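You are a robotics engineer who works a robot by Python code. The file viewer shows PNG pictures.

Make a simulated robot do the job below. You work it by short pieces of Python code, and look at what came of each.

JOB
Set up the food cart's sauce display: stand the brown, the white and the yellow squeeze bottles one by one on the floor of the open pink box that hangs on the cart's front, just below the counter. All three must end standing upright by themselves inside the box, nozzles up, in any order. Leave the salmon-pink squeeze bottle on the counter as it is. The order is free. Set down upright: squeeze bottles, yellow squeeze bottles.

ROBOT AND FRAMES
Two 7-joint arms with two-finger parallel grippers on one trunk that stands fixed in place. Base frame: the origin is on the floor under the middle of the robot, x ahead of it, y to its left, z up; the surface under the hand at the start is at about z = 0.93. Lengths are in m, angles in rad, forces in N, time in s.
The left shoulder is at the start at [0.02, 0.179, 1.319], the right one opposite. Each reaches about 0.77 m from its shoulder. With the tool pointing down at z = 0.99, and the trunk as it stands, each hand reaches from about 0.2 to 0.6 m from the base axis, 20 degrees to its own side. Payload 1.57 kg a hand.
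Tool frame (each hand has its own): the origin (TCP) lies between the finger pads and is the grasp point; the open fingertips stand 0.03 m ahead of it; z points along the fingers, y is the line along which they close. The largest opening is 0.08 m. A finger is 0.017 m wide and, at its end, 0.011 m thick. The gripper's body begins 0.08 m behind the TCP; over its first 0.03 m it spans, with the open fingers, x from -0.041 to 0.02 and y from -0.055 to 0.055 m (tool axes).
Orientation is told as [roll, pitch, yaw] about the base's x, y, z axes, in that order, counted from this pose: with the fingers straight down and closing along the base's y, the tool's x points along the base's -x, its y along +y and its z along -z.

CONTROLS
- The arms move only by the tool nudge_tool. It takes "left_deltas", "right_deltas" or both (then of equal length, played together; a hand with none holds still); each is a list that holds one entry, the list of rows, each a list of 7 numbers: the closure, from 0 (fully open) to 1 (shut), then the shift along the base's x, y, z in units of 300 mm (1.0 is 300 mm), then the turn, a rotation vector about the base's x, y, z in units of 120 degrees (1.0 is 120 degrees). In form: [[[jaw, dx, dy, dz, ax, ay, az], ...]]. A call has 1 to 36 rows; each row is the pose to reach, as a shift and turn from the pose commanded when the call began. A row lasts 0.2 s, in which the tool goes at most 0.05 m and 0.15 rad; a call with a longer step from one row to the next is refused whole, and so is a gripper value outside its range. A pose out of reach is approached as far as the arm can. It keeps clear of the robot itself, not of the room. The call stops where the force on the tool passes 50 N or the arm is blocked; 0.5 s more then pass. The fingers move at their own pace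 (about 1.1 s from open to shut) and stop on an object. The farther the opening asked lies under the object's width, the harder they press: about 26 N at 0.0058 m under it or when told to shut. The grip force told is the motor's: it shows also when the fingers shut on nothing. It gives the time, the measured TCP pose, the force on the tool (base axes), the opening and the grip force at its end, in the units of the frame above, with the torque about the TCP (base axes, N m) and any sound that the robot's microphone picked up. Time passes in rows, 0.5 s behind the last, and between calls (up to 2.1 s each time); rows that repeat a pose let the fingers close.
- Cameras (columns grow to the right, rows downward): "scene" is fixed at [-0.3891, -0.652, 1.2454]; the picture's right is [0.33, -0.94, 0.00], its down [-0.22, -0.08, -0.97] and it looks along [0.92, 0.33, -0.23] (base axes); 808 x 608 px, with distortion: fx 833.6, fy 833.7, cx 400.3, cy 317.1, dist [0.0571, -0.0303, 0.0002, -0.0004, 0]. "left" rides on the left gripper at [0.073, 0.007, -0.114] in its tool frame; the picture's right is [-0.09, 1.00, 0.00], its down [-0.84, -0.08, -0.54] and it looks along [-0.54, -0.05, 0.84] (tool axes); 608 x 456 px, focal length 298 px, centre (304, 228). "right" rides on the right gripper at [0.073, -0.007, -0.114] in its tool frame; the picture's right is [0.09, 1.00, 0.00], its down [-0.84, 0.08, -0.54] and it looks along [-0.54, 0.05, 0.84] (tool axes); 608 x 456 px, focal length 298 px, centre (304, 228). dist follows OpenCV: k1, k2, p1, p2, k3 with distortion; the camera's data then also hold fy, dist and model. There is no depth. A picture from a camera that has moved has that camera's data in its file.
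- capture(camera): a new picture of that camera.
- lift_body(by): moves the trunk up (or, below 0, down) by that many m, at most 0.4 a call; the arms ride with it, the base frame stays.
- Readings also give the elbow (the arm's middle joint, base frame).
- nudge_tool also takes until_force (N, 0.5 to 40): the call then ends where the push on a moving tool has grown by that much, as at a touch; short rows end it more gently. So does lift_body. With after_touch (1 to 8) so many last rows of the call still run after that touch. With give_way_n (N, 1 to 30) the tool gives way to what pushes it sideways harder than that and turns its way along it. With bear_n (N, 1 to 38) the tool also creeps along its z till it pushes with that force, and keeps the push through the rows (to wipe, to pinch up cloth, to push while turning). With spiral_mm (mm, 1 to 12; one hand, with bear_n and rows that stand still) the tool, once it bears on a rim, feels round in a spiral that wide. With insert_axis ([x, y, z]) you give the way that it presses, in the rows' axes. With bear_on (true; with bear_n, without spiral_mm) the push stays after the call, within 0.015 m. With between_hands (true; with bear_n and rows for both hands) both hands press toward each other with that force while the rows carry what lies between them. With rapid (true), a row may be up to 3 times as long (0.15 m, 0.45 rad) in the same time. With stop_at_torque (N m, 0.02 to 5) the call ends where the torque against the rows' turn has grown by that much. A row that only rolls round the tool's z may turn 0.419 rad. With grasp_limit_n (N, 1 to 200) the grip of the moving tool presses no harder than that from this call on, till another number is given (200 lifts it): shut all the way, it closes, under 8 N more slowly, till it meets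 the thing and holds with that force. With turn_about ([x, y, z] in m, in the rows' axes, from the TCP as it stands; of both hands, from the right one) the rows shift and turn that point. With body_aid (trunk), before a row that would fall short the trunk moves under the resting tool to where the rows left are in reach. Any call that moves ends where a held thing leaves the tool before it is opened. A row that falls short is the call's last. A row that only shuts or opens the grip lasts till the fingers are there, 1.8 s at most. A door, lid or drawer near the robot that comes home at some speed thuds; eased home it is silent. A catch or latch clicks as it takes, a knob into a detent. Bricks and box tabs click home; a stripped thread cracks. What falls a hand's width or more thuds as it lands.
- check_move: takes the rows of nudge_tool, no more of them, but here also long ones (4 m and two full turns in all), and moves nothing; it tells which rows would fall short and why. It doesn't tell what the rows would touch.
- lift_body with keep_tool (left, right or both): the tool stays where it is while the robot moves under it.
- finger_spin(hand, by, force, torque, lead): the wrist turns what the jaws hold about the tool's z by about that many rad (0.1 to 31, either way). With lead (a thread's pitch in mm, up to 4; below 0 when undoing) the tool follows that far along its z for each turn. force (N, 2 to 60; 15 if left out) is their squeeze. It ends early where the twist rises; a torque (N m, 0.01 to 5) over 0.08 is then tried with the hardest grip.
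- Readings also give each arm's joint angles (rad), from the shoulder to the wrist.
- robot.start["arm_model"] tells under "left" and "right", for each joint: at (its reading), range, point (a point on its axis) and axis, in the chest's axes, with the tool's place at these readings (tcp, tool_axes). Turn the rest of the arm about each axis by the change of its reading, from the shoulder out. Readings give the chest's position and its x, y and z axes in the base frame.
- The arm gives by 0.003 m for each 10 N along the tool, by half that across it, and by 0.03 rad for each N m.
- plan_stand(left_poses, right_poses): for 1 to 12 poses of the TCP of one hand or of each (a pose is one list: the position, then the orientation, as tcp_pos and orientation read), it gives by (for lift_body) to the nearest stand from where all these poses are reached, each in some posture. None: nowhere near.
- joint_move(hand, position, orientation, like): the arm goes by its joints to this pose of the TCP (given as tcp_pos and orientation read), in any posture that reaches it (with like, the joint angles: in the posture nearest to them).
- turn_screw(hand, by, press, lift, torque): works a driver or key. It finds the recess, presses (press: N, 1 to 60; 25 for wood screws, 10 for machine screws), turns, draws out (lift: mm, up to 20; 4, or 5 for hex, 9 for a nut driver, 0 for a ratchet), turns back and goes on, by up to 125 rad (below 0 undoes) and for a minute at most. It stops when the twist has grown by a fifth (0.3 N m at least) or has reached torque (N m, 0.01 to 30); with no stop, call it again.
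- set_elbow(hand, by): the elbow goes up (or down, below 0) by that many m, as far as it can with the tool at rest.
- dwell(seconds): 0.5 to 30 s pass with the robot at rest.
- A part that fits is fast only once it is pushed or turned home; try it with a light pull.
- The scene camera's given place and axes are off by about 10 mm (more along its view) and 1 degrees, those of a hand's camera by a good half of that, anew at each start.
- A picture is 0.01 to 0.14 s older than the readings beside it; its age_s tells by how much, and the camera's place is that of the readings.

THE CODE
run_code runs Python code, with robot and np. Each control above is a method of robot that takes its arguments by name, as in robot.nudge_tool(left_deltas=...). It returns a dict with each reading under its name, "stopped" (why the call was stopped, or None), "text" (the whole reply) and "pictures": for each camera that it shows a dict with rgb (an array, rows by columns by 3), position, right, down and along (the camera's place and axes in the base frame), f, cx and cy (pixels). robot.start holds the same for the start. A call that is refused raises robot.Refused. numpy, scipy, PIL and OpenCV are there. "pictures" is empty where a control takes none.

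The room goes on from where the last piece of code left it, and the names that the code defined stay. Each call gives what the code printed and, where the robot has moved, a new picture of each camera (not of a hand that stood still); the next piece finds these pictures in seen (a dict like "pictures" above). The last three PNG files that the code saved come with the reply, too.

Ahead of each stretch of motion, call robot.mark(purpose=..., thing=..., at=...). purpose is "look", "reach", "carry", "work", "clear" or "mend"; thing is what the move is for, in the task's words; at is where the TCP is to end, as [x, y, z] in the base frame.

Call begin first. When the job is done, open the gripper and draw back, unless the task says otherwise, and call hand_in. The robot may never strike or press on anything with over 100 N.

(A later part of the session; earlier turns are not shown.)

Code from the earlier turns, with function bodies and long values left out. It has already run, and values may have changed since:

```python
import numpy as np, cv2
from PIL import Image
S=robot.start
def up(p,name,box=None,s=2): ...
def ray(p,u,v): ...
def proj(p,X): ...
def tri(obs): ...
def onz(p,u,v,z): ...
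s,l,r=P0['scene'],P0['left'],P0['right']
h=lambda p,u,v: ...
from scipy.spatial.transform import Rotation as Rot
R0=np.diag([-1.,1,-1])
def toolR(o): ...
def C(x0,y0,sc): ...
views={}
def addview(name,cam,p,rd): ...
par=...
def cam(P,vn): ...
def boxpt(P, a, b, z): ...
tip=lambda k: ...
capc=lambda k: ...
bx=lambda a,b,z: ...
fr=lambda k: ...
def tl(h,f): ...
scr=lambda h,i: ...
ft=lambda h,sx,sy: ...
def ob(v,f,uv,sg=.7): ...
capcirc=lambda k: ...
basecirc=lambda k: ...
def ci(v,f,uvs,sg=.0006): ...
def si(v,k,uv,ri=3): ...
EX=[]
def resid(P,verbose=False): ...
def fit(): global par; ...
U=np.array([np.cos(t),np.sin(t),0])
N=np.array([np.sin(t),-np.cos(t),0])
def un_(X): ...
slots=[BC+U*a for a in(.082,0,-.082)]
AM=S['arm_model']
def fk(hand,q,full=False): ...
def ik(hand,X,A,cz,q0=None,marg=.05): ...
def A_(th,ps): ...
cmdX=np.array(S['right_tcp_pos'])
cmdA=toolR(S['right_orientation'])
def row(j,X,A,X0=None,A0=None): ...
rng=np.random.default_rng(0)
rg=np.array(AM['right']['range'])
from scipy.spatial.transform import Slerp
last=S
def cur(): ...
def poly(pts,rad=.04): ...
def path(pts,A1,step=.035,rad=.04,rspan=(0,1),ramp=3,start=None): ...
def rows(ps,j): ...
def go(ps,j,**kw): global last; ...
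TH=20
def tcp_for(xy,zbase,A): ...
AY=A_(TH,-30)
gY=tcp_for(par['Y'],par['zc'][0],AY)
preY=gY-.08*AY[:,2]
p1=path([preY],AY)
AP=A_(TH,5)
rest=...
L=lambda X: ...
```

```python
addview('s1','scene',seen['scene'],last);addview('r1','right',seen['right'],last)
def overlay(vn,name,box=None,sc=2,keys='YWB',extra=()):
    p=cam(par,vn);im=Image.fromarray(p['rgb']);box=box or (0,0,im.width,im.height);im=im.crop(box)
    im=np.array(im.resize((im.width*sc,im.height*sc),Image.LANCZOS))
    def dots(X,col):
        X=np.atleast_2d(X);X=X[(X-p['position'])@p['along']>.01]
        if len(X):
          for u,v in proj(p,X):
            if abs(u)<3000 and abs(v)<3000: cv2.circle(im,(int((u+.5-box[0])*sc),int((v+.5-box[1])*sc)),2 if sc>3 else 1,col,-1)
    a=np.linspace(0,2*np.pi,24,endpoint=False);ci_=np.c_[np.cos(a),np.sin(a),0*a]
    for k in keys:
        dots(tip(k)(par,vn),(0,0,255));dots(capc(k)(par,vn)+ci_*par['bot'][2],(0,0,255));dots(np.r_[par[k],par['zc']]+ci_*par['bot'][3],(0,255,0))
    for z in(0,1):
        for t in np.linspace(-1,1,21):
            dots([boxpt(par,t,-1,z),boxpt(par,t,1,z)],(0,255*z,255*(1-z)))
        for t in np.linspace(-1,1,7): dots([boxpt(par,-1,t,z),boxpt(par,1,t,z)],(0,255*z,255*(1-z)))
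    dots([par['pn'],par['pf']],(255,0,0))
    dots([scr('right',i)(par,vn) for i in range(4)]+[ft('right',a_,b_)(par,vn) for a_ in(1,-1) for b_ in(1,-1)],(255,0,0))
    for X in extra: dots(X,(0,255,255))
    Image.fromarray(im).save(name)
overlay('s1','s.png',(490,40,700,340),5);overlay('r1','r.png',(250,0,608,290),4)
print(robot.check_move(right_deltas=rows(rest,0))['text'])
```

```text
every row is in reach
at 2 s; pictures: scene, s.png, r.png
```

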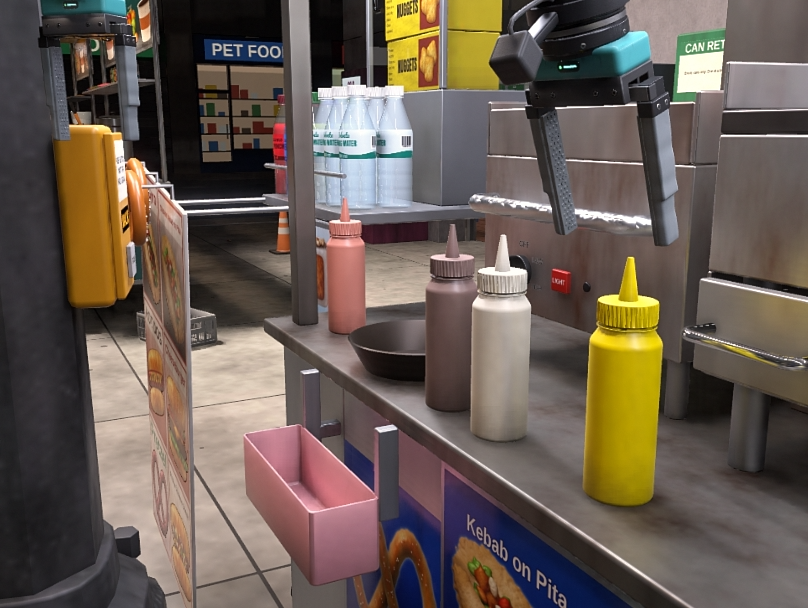

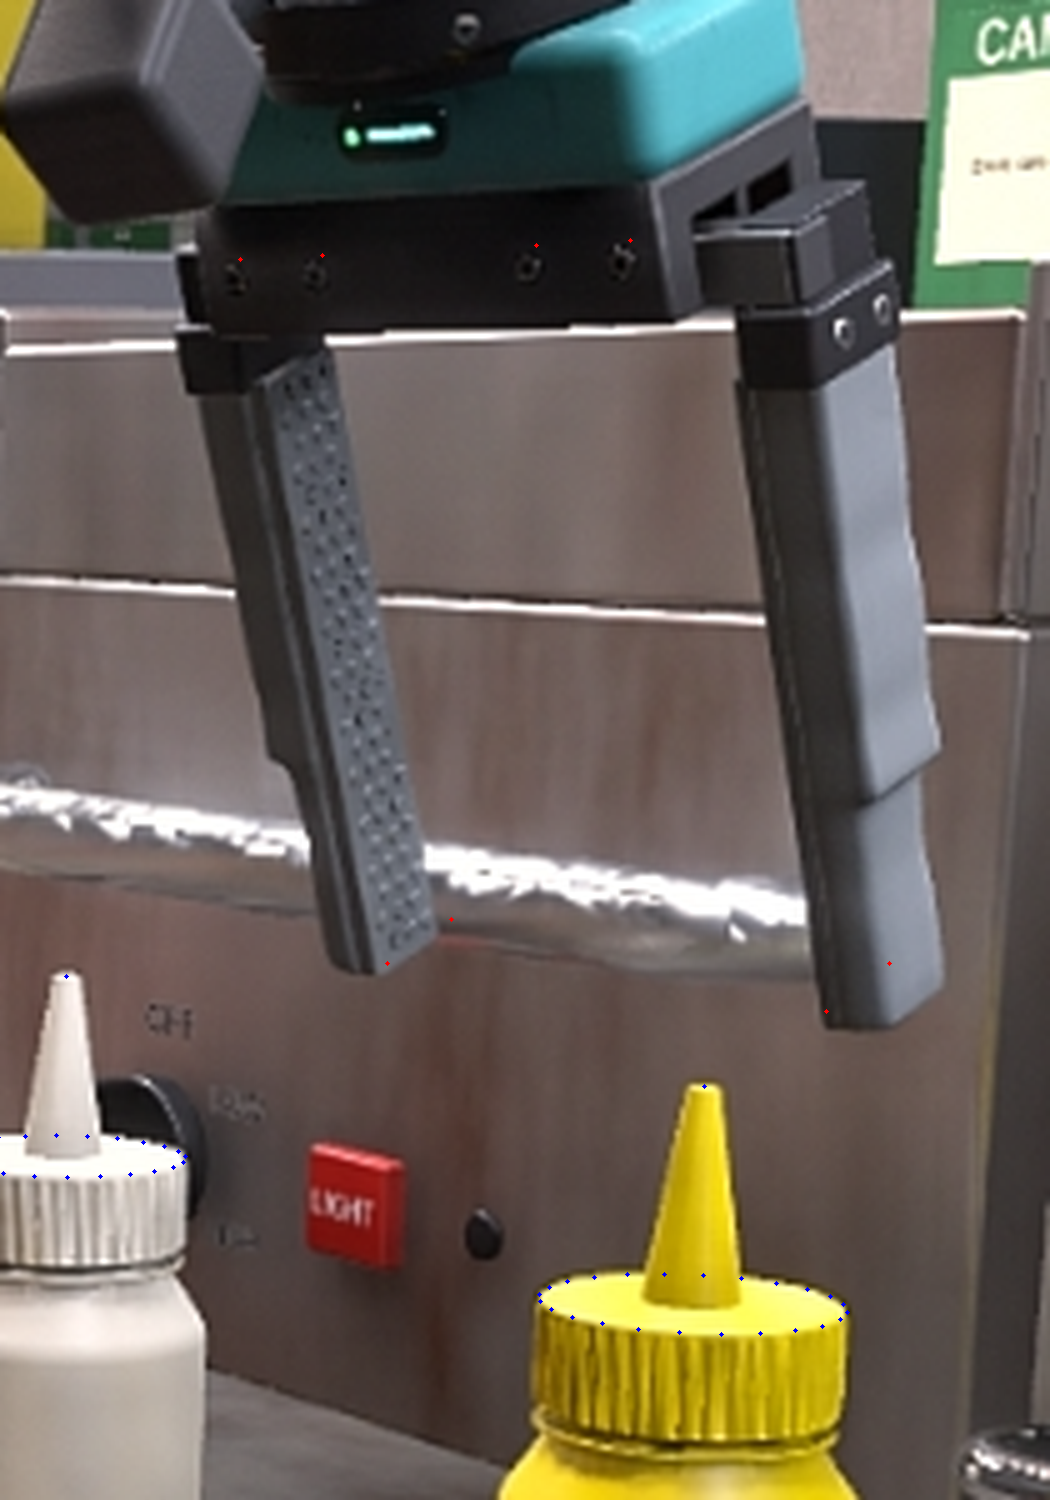

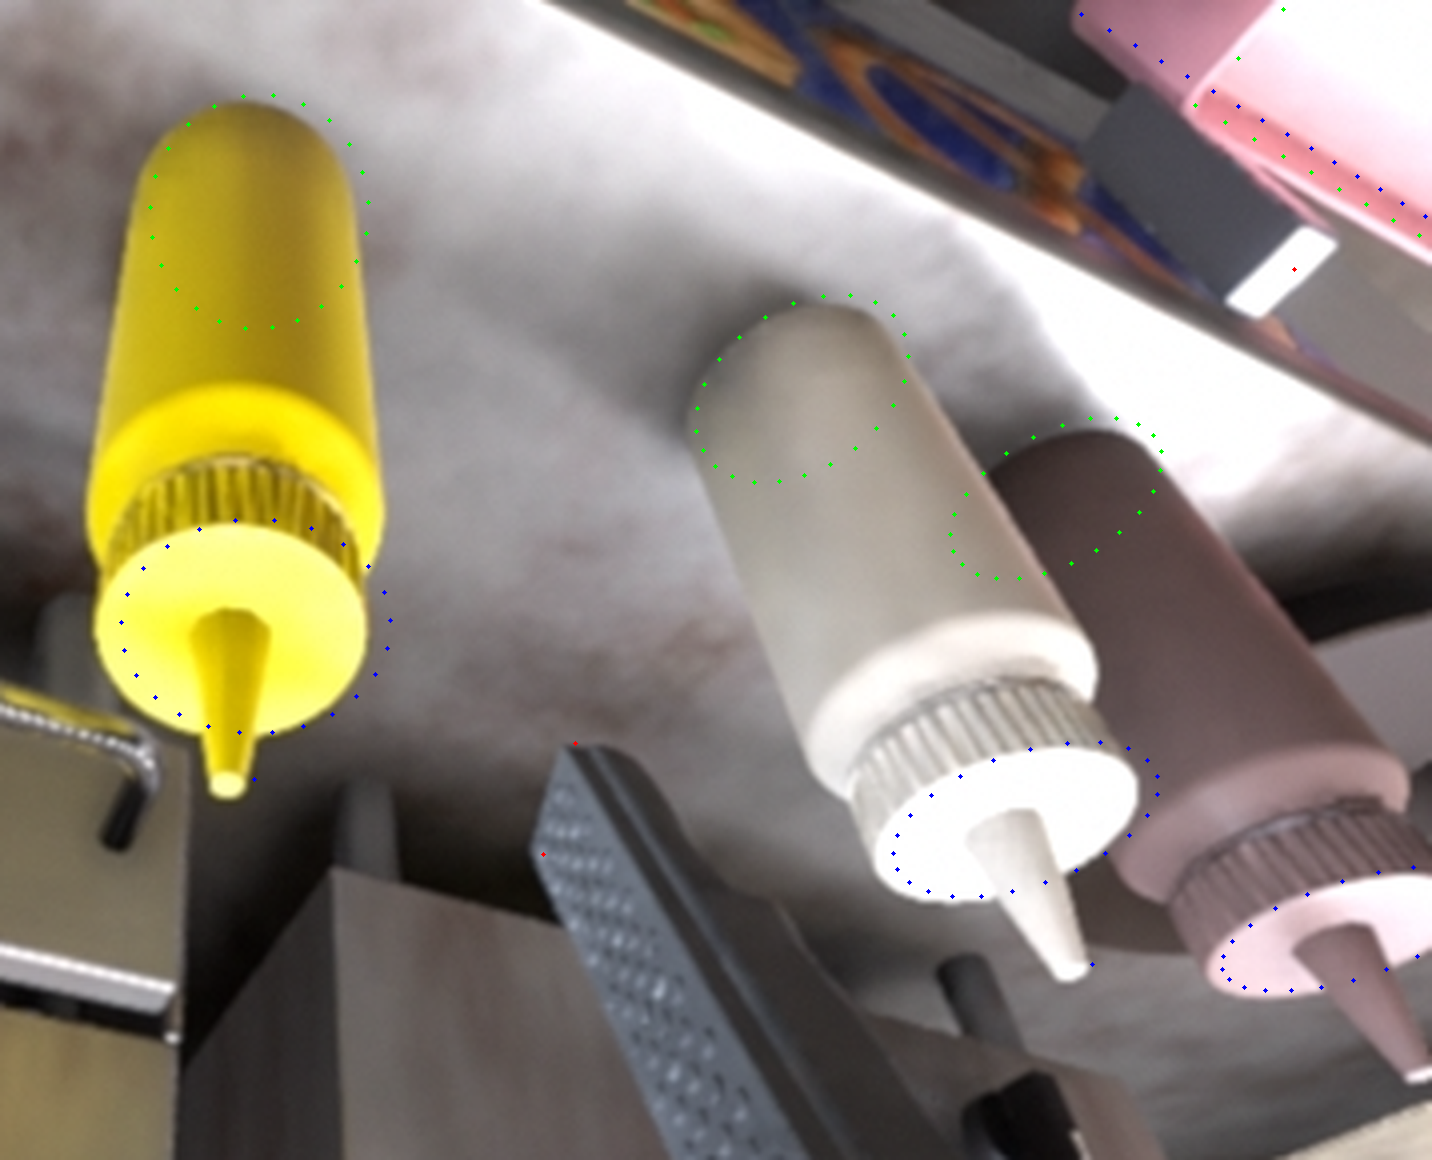

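```python
def cmp(rd,p):
    X,A=fk('right',rd['right_joint angles']);A2=toolR(rd['right_orientation'])
    print('read',rd['right_tcp_pos'],'fk',X+rd['chest position'],'cam',p['position']-A2@np.array([.073,-.007,-.114]), (A2.T@np.c_[p['right'],p['down'],p['along']]).T.ravel())
cmp(S,r);cmp(last,seen['right'])
for i in range(2):
    q=robot.capture(camera='right');print(q['text']);cmp(last,q['pictures']['right'])
```

```text
read [0.3264, -0.4507, 1.202] fk [ 0.3257 -0.451   1.2027] cam [ 0.3241 -0.4503  1.2017] [ 0.0906  0.9958  0.0004 -0.8366  0.0763 -0.5425 -0.5403  0.0488  0.8401]
read [0.2653, -0.5995, 1.1843] fk [ 0.2664 -0.5991  1.1832] cam [ 0.2637 -0.6009  1.1822] [ 0.0935  0.9956 -0.0012 -0.8373  0.0779 -0.5411 -0.5386  0.0515  0.841 ]
taken
read [0.2653, -0.5995, 1.1843] fk [ 0.2664 -0.5991  1.1832] cam [ 0.2637 -0.6009  1.1822] [ 0.0935  0.9956 -0.0012 -0.8373  0.0779 -0.5411 -0.5386  0.0515  0.841 ]
taken
read [0.2653, -0.5995, 1.1843] fk [ 0.2664 -0.5991  1.1832] cam [ 0.2637 -0.6009  1.1822] [ 0.0935  0.9956 -0.0012 -0.8373  0.0779 -0.5411 -0.5386  0.0515  0.841 ]
at 2 s; pictures: none, as the robot has not moved
```

```python
def cam(P,vn):
    v=views[vn];p=dict(v['p']);d=P[v['cam']]
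    if v['cam']!='scene' and 'e'+vn in P: d=d+P['e'+vn]
    A=np.c_[p['right'],p['down'],p['along']]
    A2=A@Rot.from_rotvec(d[3:]).as_matrix()
    p['position']=p['position']+A@d[:3];p['right'],p['down'],p['along']=A2.T
    if v['cam']!='scene': p['cx']=p['cx']-.5;p['cy']=p['cy']-.5
    return p
def noisy(vn):
    par['e'+vn]=np.zeros(6);EX.append(lambda P:P['e'+vn]/np.array([.001]*3+[.002]*3))
for vn in('r0','l0','r1'): noisy(vn)
def best(rd,p):
    X,A=fk('right',rd['right_joint angles']);A2=toolR(rd['right_orientation'])
    return (np.array(rd['right_tcp_pos'])+X+rd['chest position'])/2,A2
views['s1']['T']['right']=((best(last,None)[0]*2+preY)/3,toolR(last['right_orientation']))
views['s0']['T']['right']=best(S,None)
c=C(490,40,5)
for i,q in enumerate([(236,277),(316,273),(529,265),(622,260)]): ob('s1',scr('right',i),c(*q),2)
ob('s1',ft('right',1,1),c(385,975),2.5);ob('s1',ft('right',-1,1),c(441,937),2.5);ob('s1',ft('right',1,-1),c(822,1027),2.5)
c=C(250,0,4)
ob('r1',tip('Y'),c(227,785));ob('r1',tip('W'),c(1072,972));ob('r1',tip('B'),c(1420,1075));ob('r1',fr('pn'),c(1281,272));ob('r1',bx(-1,1,1),c(1183,105))
ci('r1',capcirc('Y'),[c(*q) for q in[(96,628),(232,523),(367,630),(170,724),(300,720)]])
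ci('r1',capcirc('W'),[c(*q) for q in[(874,860),(950,902),(1138,795),(1060,746),(960,772)]])
ci('r1',basecirc('Y'),[c(*q) for q in[(245,100),(170,135),(320,135)]],.0015)
ci('r1',basecirc('W'),[c(*q) for q in[(825,302),(730,340),(690,405)]],.0015)
for q in[(132,210),(88,500),(354,200),(383,490)]: si('r1','Y',c(*q))
fit()
```

```text
s0 [123.1 140.1] [-2.3 -0.3]
r0 [448.1 212.4] [ 1.7 -0.9]
rms 0.5521500083453394
scene [ 0.0046  0.0074 -0.0093  0.0068  0.0066  0.006 ] +- [0.0026 0.0023 0.0026 0.002  0.0032 0.0014]
left [-0.0012 -0.0011 -0.0034 -0.0075 -0.0095 -0.0044] +- [0.001  0.0015 0.0018 0.0037 0.0036 0.0037]
right [-0.0049  0.0043 -0.0012 -0.0003  0.0119 -0.0034] +- [0.0014 0.0015 0.0016 0.0026 0.0028 0.0028]
Y [ 0.2948 -0.6162] +- [0.001  0.0007]
W [ 0.4039 -0.4881] +- [0.0009 0.0006]
B [ 0.4742 -0.4172] +- [0.0012 0.0006]
zc [0.9293] +- [0.0022]
bot [0.2059 0.1702 0.0242 0.0291] +- [0.0011 0.001  0.0001 0.0002]
box [ 0.486  -0.2246  0.7841  0.2668  0.0811  0.8293  0.7427] +- [0.0019 0.0011 0.0038 0.0013 0.0007 0.0025 0.0033]
scr [ 0.0188  0.0339  0.0186 -0.0902] +- [0.0007 0.0003 0.0003 0.0017]
pn [ 0.4339 -0.3531  0.9082] +- [0.0015 0.0009 0.0023]
pf [ 0.6113 -0.175   0.9081] +- [0.0025 0.0014 0.0023]
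red [ 0.603  -0.5151  1.0558] +- [0.0039 0.0015 0.0026]
dot [ 0.5785 -0.5504  1.0551] +- [0.0027 0.0013 0.0023]
cor [ 0.802  -0.0038  0.929 ] +- [0.0045 0.0022 0.0024]
tipz [0.0292] +- [0.0018]
er0 [-0.0022  0.0004 -0.0003  0.0004 -0.0003  0.0005] +- [0.0014 0.0008 0.0008 0.0017 0.0017 0.0017]
el0 [-0.0001 -0.0001 -0.0001 -0.0005 -0.0006 -0.0003] +- [0.001 0.001 0.001 0.002 0.002 0.002]
er1 [ 0.0013 -0.0002  0.0003 -0.0004  0.001  -0.0007] +- [0.0013 0.0008 0.0008 0.0017 0.0018 0.0017]
at 2 s; pictures: none, as the robot has not moved
```

```python
CMD=[preY+[-.0004,-.0001,.0005],AY]
def cur(): return CMD[0].copy(),CMD[1].copy()
def go(ps,j,**kw):
    global last
    last=robot.nudge_tool(right_deltas=rows(ps,j),**kw)
    X,A=best(last,None)
    if last['stopped'] or np.linalg.norm(X-ps[-1][0])>.006: CMD[0],CMD[1]=X,A;print('NOT AT TARGET',ps[-1][0],last['text'])
    else: CMD[0],CMD[1]=ps[-1]
    print({k:v for k,v in last.items() if k not in('pictures','text') and not k.startswith('left') and k not in('chest axes','trunk travel left (down, up)')})
    return last
gY=tcp_for(par['Y'],par['zc'][0],AY)-.001*AY[:,1]
ps=path([gY],AY,step=.025,ramp=2)
robot.mark(purpose='reach',thing='yellow squeeze bottle',at=L(gY))
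go(ps+[ps[-1]],[0]*len(ps)+[1]);print(gY)
```

```text
{'stopped': None, 't': 5.1, 'right_tcp_pos': [0.2875, -0.6133, 1.1061], 'right_orientation': [-0.004, -0.347, -0.527], 'right_force': [0.6, 0.2, 1.0], 'right_ft_torque': [-0.04, 0.03, 0.01], 'right_finger_gap': 0.0474, 'right_grip_force': 25.5, 'right_joint angles': [0.672, 1.868, -1.026, 1.499, 1.754, -0.927, 0.225], 'right_elbow': [-0.0072, -0.4689, 1.3756], "right joints allow a turn about the tool's z of": [2.793, -3.142], 'chest position': [0.0004, -0.0001, 1.3204]}
[ 0.289  -0.614   1.1074]
at 5 s; pictures: scene, right
```

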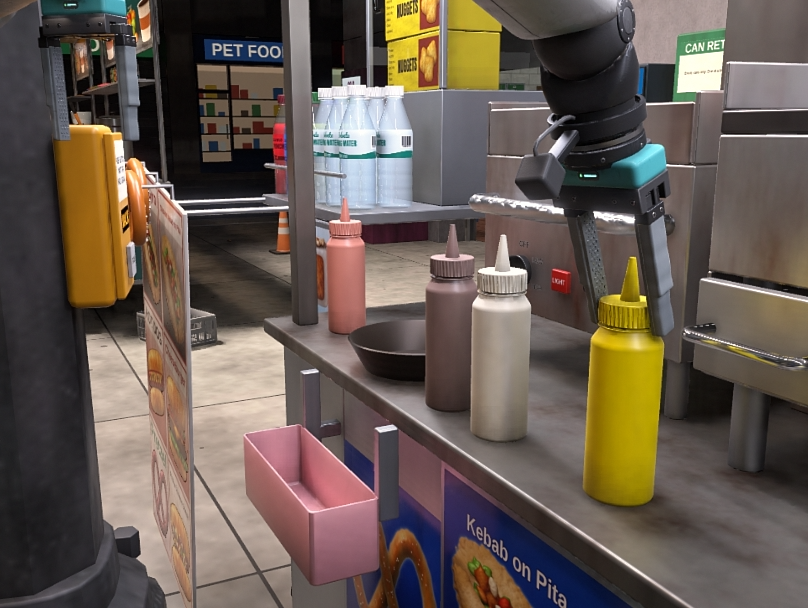

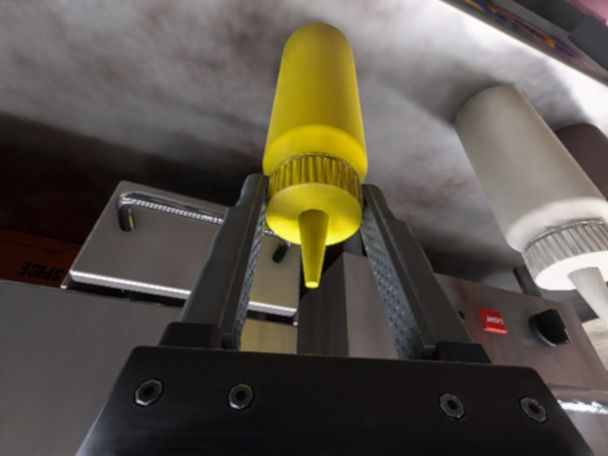

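```python
addview('s2','scene',seen['scene'],last);addview('r2','right',seen['right'],last)
overlay('s2','s.png',(560,190,700,380),6);overlay('r2','r.png',(200,0,440,310),4)
t=par['box'][2];U=np.array([np.cos(t),np.sin(t),0]);N=np.array([np.sin(t),-np.cos(t),0]);BC=np.r_[par['box'][:2],0]
slots=[BC+U*a for a in(.084,0,-.084)]
hov=tcp_for(slots[0][:2],.855,AP)
ps=path([gY+[0,0,.04],gY-.145*N+.09*U+[0,0,.04],np.r_[hov[:2],gY[2]+.02],hov],AP,step=.032,rad=[.02,.08,.06],rspan=(.08,.85))
print(len(ps),robot.check_move(right_deltas=rows(ps+[(tcp_for(slots[0][:2],.735,AP),AP)],1))['text'])
```

```text
24 every row is in reach
at 5 s; pictures: scene, s.png, r.png
```

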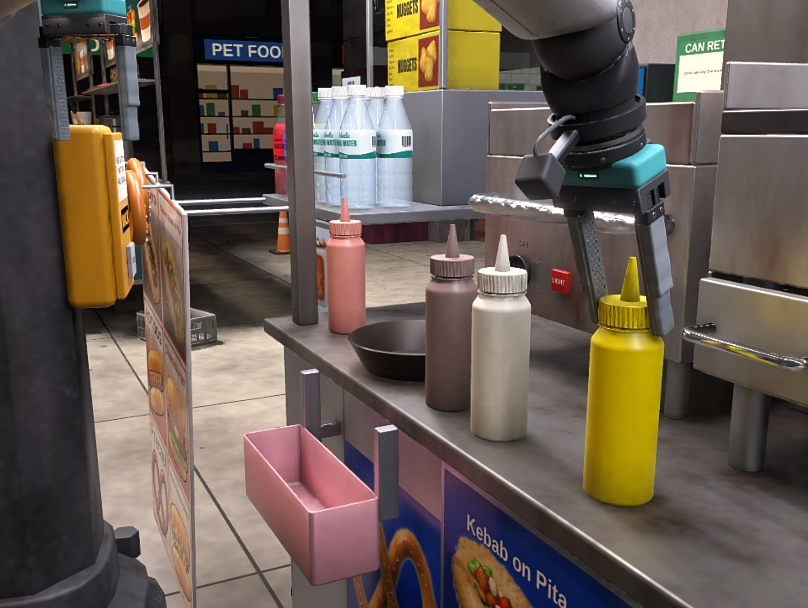

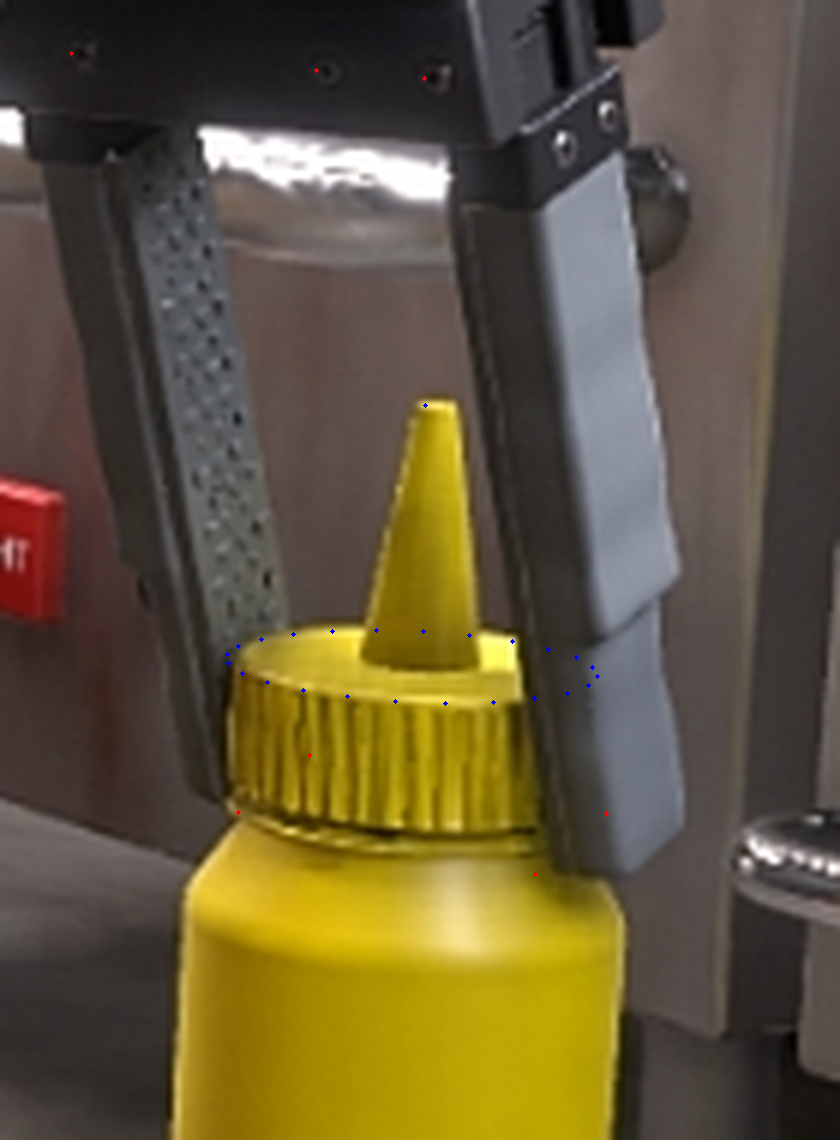

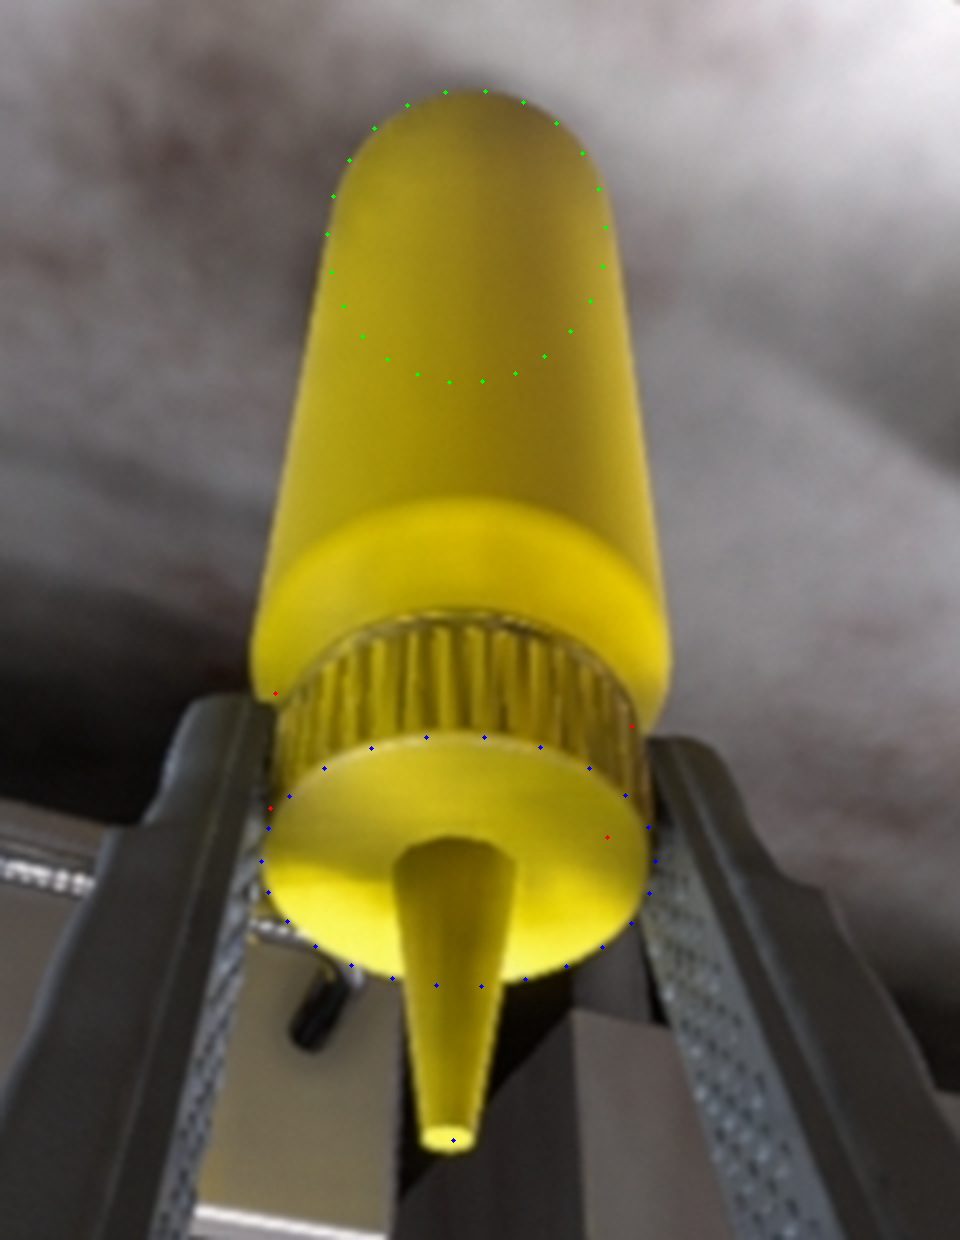

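```python
ps=path([gY+[0,0,.04],gY-.15*N+.09*U+[0,0,.04],np.r_[hov[:2],gY[2]-.005],hov],AP,step=.032,rad=[.02,.08,.06],rspan=(.08,.85))
ck=robot.check_move(right_deltas=rows(ps+[(tcp_for(slots[0][:2],.735,AP),AP)],1))['text'];print(ck)
if 'every row' in ck:
    robot.mark(purpose='carry',thing='yellow squeeze bottle',at=L(tcp_for(slots[0][:2],.743,AP)))
    go(ps,1);print(hov)
```

```text
every row is in reach
{'stopped': None, 't': 10.3, 'right_tcp_pos': [0.5394, -0.1657, 1.033], 'right_orientation': [0.001, -0.351, 0.087], 'right_force': [-0.1, 0.4, -2.7], 'right_ft_torque': [-0.04, 0.02, -0.02], 'right_finger_gap': 0.0474, 'right_grip_force': 25.7, 'right_joint angles': [0.944, 0.548, -0.866, 1.456, 0.808, -1.506, 0.543], 'right_elbow': [0.2435, -0.31, 1.1789], "right joints allow a turn about the tool's z of": [3.316, -3.665], 'chest position': [0.0009, 0.0004, 1.3201]}
[ 0.5393 -0.1658  1.0331]
at 10 s; pictures: scene, right
```

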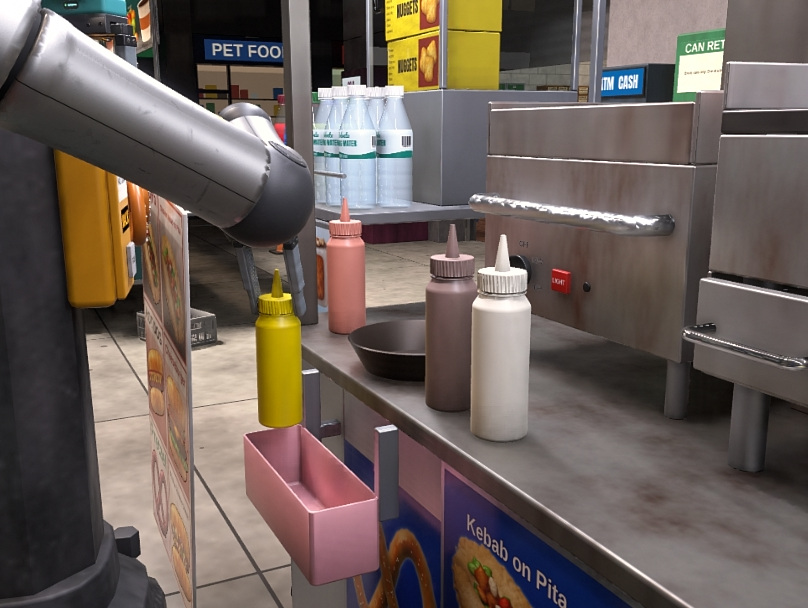

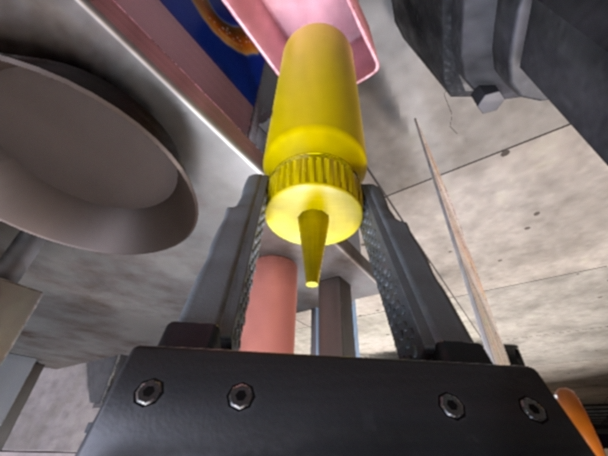

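```python
addview('s3','scene',seen['scene'],last);addview('r3','right',seen['right'],last)
def bot(xy,z):
    a=np.linspace(0,2*np.pi,24,endpoint=False);ci_=np.c_[np.cos(a),np.sin(a),0*a]
    return [np.r_[xy,z]+ci_*par['bot'][3],np.r_[xy,z+par['bot'][1]]+ci_*par['bot'][2],np.r_[xy,z+par['bot'][0]]]
overlay('s3','s.png',(225,255,405,530),5,'WB',bot(slots[0][:2],.855));overlay('r3','r.png',(200,0,440,310),4,'WB',bot(slots[0][:2],.855))
```

```text
at 10 s; pictures: s.png, r.png
```

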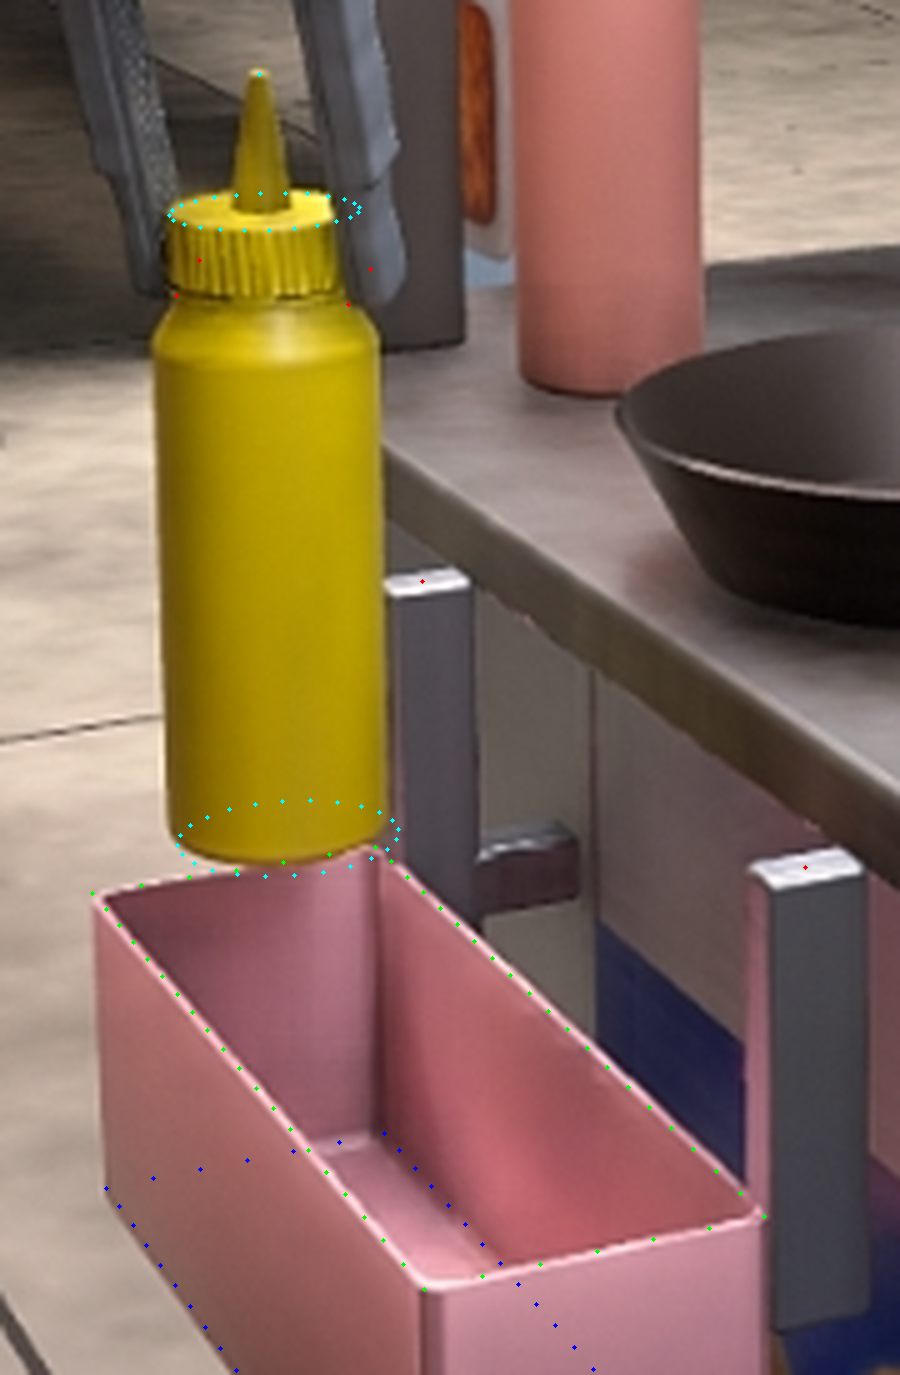

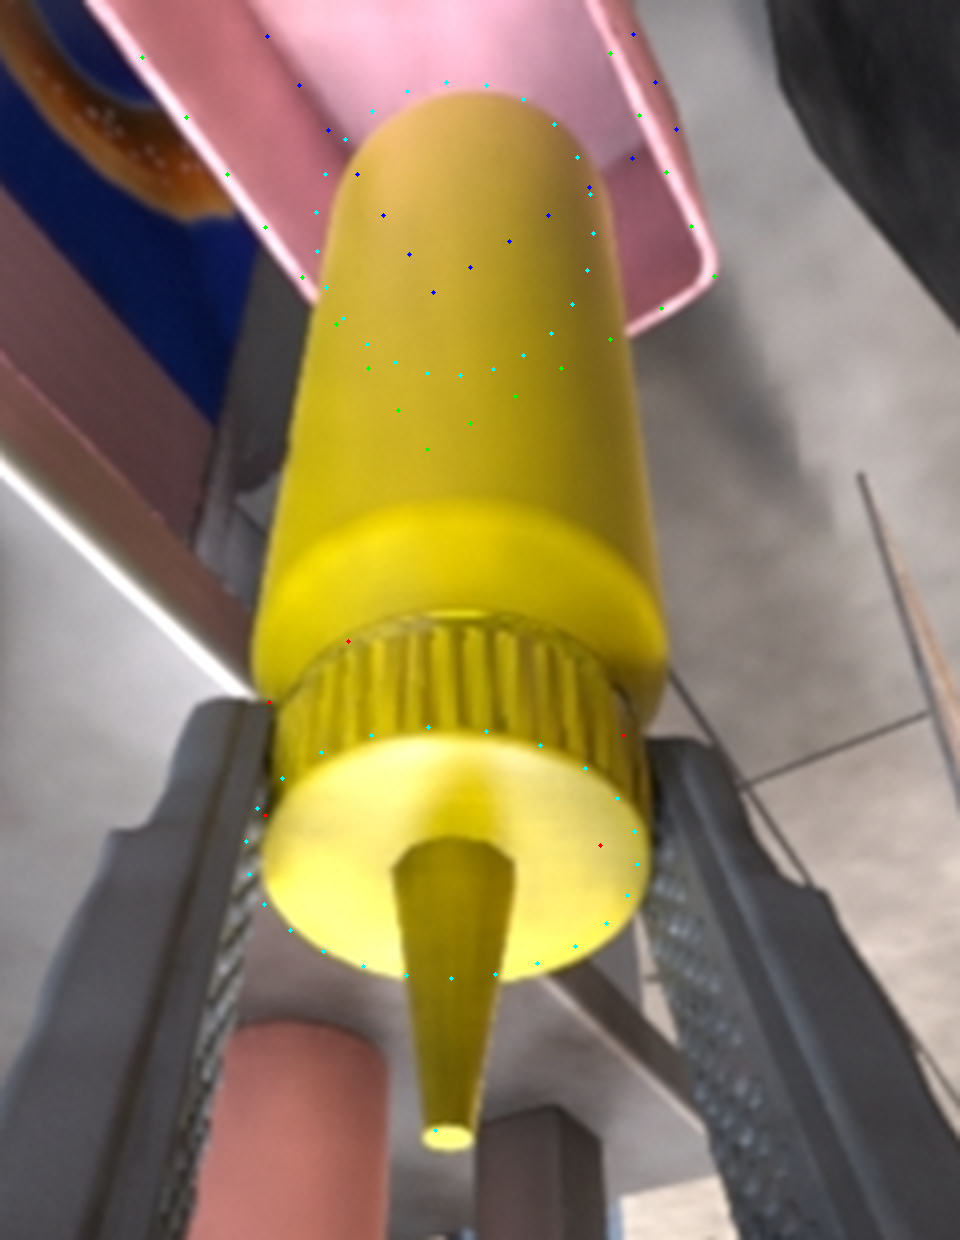

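```python
def lower(xy,A,thing,z1=.753,z2=.735):
    robot.mark(purpose='carry',thing=thing,at=L(tcp_for(xy,.743,A)))
    go(path([tcp_for(xy,z1,A)],A,step=.022,ramp=2),1)
    if last['stopped'] or last['right_force'][2]>1.5: print('early touch');return
    go([(tcp_for(xy,z,A),A) for z in np.arange(z1-.0015,z2,-.0015)],1,until_force=2.5)
xy0=(slots[0]+.001*N)[:2]
lower(xy0,AP,'yellow squeeze bottle')
```

```text
{'stopped': None, 't': 12.1, 'right_tcp_pos': [0.5399, -0.1654, 0.9295], 'right_orientation': [0.001, -0.351, 0.087], 'right_force': [-0.6, -0.2, -4.7], 'right_ft_torque': [-0.05, 0.02, -0.01], 'right_finger_gap': 0.0474, 'right_grip_force': 25.6, 'right_joint angles': [0.812, 0.476, -0.909, 1.25, 0.712, -1.251, 0.485], 'right_elbow': [0.2226, -0.2937, 1.1472], "right joints allow a turn about the tool's z of": [3.316, -3.84], 'chest position': [0.0008, 0.0004, 1.3201]}
NOT AT TARGET [ 0.54   -0.1665  0.9131] t: 14.5
left_tcp_pos: [0.3995, -0.0232, 1.2532]
left_orientation: [-0.001, -0.001, 0.001]
left_force: [0.2, 0.3, -0.8]
left_ft_torque: [-0.01, 0.02, -0.01]
left_finger_gap: 0.0798
left_grip_force: 0.0
left_joint angles: [1.833, 0.232, -1.436, 1.468, -1.332, 1.785, -1.861]
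left_elbow: [0.2994, 0.2193, 1.3995]
right_tcp_pos: [0.5405, -0.1666, 0.9215]
right_orientation: [0.001, -0.351, 0.087]
right_force: [-0.8, 0.1, -2.1]
right_ft_torque: [0.0, 0.02, -0.01]
right_finger_gap: 0.0474
right_grip_force: 26.0
right_joint angles: [0.803, 0.466, -0.911, 1.218, 0.705, -1.225, 0.476]
right_elbow: [0.224, -0.2885, 1.1467]
right joints allow a turn about the tool's z of: [3.316, -3.84]
trunk travel left (down, up): [-0.373, 0.197]
chest position: [0.0007, 0.0004, 1.3201]
chest axes: [[1.0, 0.0, -0.0001], [0.0, 1.0, 0.0], [0.0001, 0.0, 1.0]]
stopped in row 9 (right hand): the force on the tool changed by as much as was asked; the commanded pose now lies on the row's line, as far along as the tool got
{'stopped': "stopped in row 9 (right hand): the force on the tool changed by as much as was asked; the commanded pose now lies on the row's line, as far along as the tool got", 't': 14.5, 'right_tcp_pos': [0.5405, -0.1666, 0.9215], 'right_orientation': [0.001, -0.351, 0.087], 'right_force': [-0.8, 0.1, -2.1], 'right_ft_torque': [0.0, 0.02, -0.01], 'right_finger_gap': 0.0474, 'right_grip_force': 26.0, 'right_joint angles': [0.803, 0.466, -0.911, 1.218, 0.705, -1.225, 0.476], 'right_elbow': [0.224, -0.2885, 1.1467], "right joints allow a turn about the tool's z of": [3.316, -3.84], 'chest position': [0.0007, 0.0004, 1.3201], 'stopped in row 9 (right hand)': "the force on the tool changed by as much as was asked; the commanded pose now lies on the row's line, as far along as the tool got"}
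at 14 s; pictures: scene, right
```

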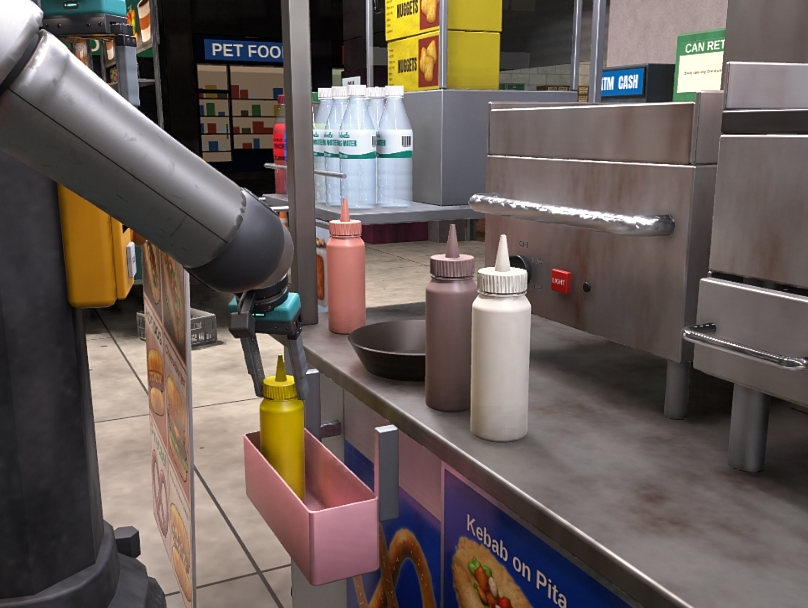

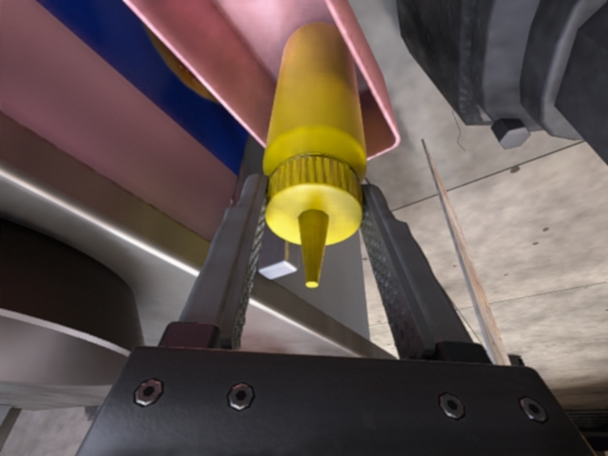

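```python
AW=AP;gW=tcp_for(par['W'],par['zc'][0],AW);preW=gW-.075*AW[:,2]
X0,A0=cur();upX=X0-.04*AP[:,2]+[0,0,.09]
ps=path([upX,[.405,-.33,1.178],preW],AW,step=.038,rad=[.05,.08])
nxt=[(gW,AW),(gW+[0,0,.04],AW),(gW-.14*N+.02*U+[0,0,.04],AW),(tcp_for(slots[1][:2],.93,AP),AP),(tcp_for(slots[1][:2],.735,AP),AP)]
ck=robot.check_move(right_deltas=rows(ps+nxt,0))['text'];print(len(ps),ck)
if 'every row' in ck:
    robot.mark(purpose='clear',thing='yellow squeeze bottle',at=L(upX))
    go([(X0,A0)],[.1])
    robot.mark(purpose='reach',thing='white squeeze bottle',at=L(gW))
    go(ps,[.1]*4+[0]*(len(ps)-4))
```

```text
17 every row is in reach
{'stopped': None, 't': 15.4, 'right_tcp_pos': [0.54, -0.1671, 0.9216], 'right_orientation': [0.001, -0.351, 0.087], 'right_force': [-0.5, -0.4, -0.5], 'right_mean force': [0.24, 0.12, -0.92], 'right_ft_torque': [-0.02, 0.05, 0.02], 'right_finger_gap': 0.0719, 'right_grip_force': 0.0, 'right_joint angles': [0.801, 0.468, -0.911, 1.222, 0.705, -1.225, 0.476], 'right_elbow': [0.2255, -0.2902, 1.1438], "right joints allow a turn about the tool's z of": [3.316, -3.84], 'chest position': [0.0006, 0.0005, 1.3201]}
{'stopped': None, 't': 19.2, 'right_tcp_pos': [0.3698, -0.4898, 1.1773], 'right_orientation': [-0.001, -0.349, 0.089], 'right_force': [1.1, -0.4, -0.4], 'right_ft_torque': [-0.03, -0.01, -0.01], 'right_finger_gap': 0.0797, 'right_grip_force': 0.0, 'right_joint angles': [0.538, 1.681, -0.449, 1.625, 1.698, -1.311, -0.086], 'right_elbow': [0.0315, -0.4719, 1.3497], "right joints allow a turn about the tool's z of": [3.142, -2.793], 'chest position': [0.0004, 0.0006, 1.3198]}
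at 19 s; pictures: scene, right
```

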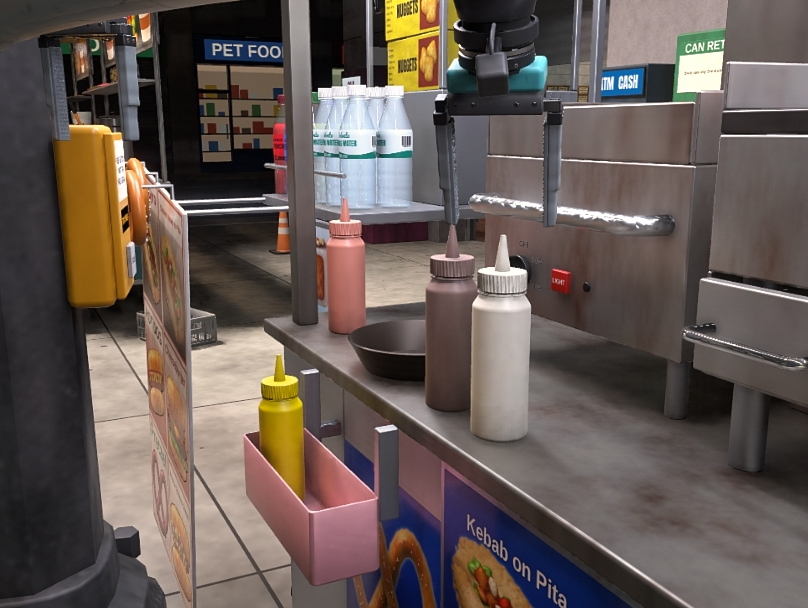

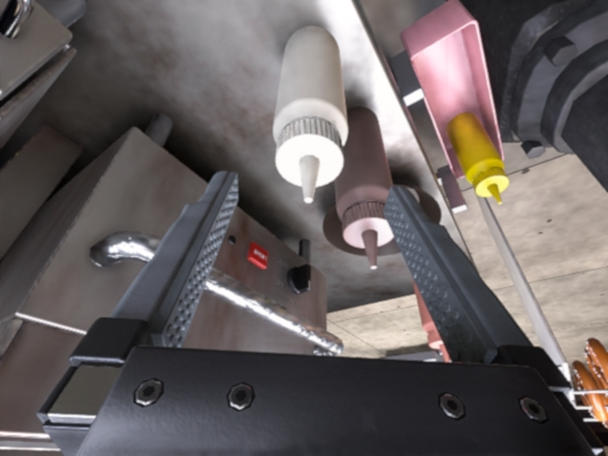

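```python
addview('s4','scene',seen['scene'],last);addview('r4','right',seen['right'],last)
overlay('s4','s.png',(230,80,580,520),3,'WB',bot(slots[0][:2],.744));overlay('r4','r.png',(200,0,530,290),4,'WB',bot(slots[0][:2],.744))
print(preW,best(last,None)[0])
xy1=(slots[1]+.001*N)[:2];hov=tcp_for(xy1,.855,AP)
pg=path([gW],AW,step=.025,ramp=2)
pc=path([gW+[0,0,.04],gW-.135*N+.03*U+[0,0,.04],np.r_[hov[:2],gW[2]+.005],hov],AP,step=.032,rad=[.02,.06,.05],start=(gW,AW))
print(len(pc),robot.check_move(right_deltas=rows(pg+pc+[(tcp_for(xy1,.735,AP),AP)],0))['text'])
print('least gap to brown',min(np.linalg.norm((X+.018*A[:,2])[:2]-par['B']) for X,A in pc)-.058)
```

```text
[ 0.3722 -0.4909  1.1778] [ 0.3704 -0.4898  1.1778]
17 every row is in reach
least gap to brown 0.03969303477788829
at 19 s; pictures: scene, s.png, r.png
```

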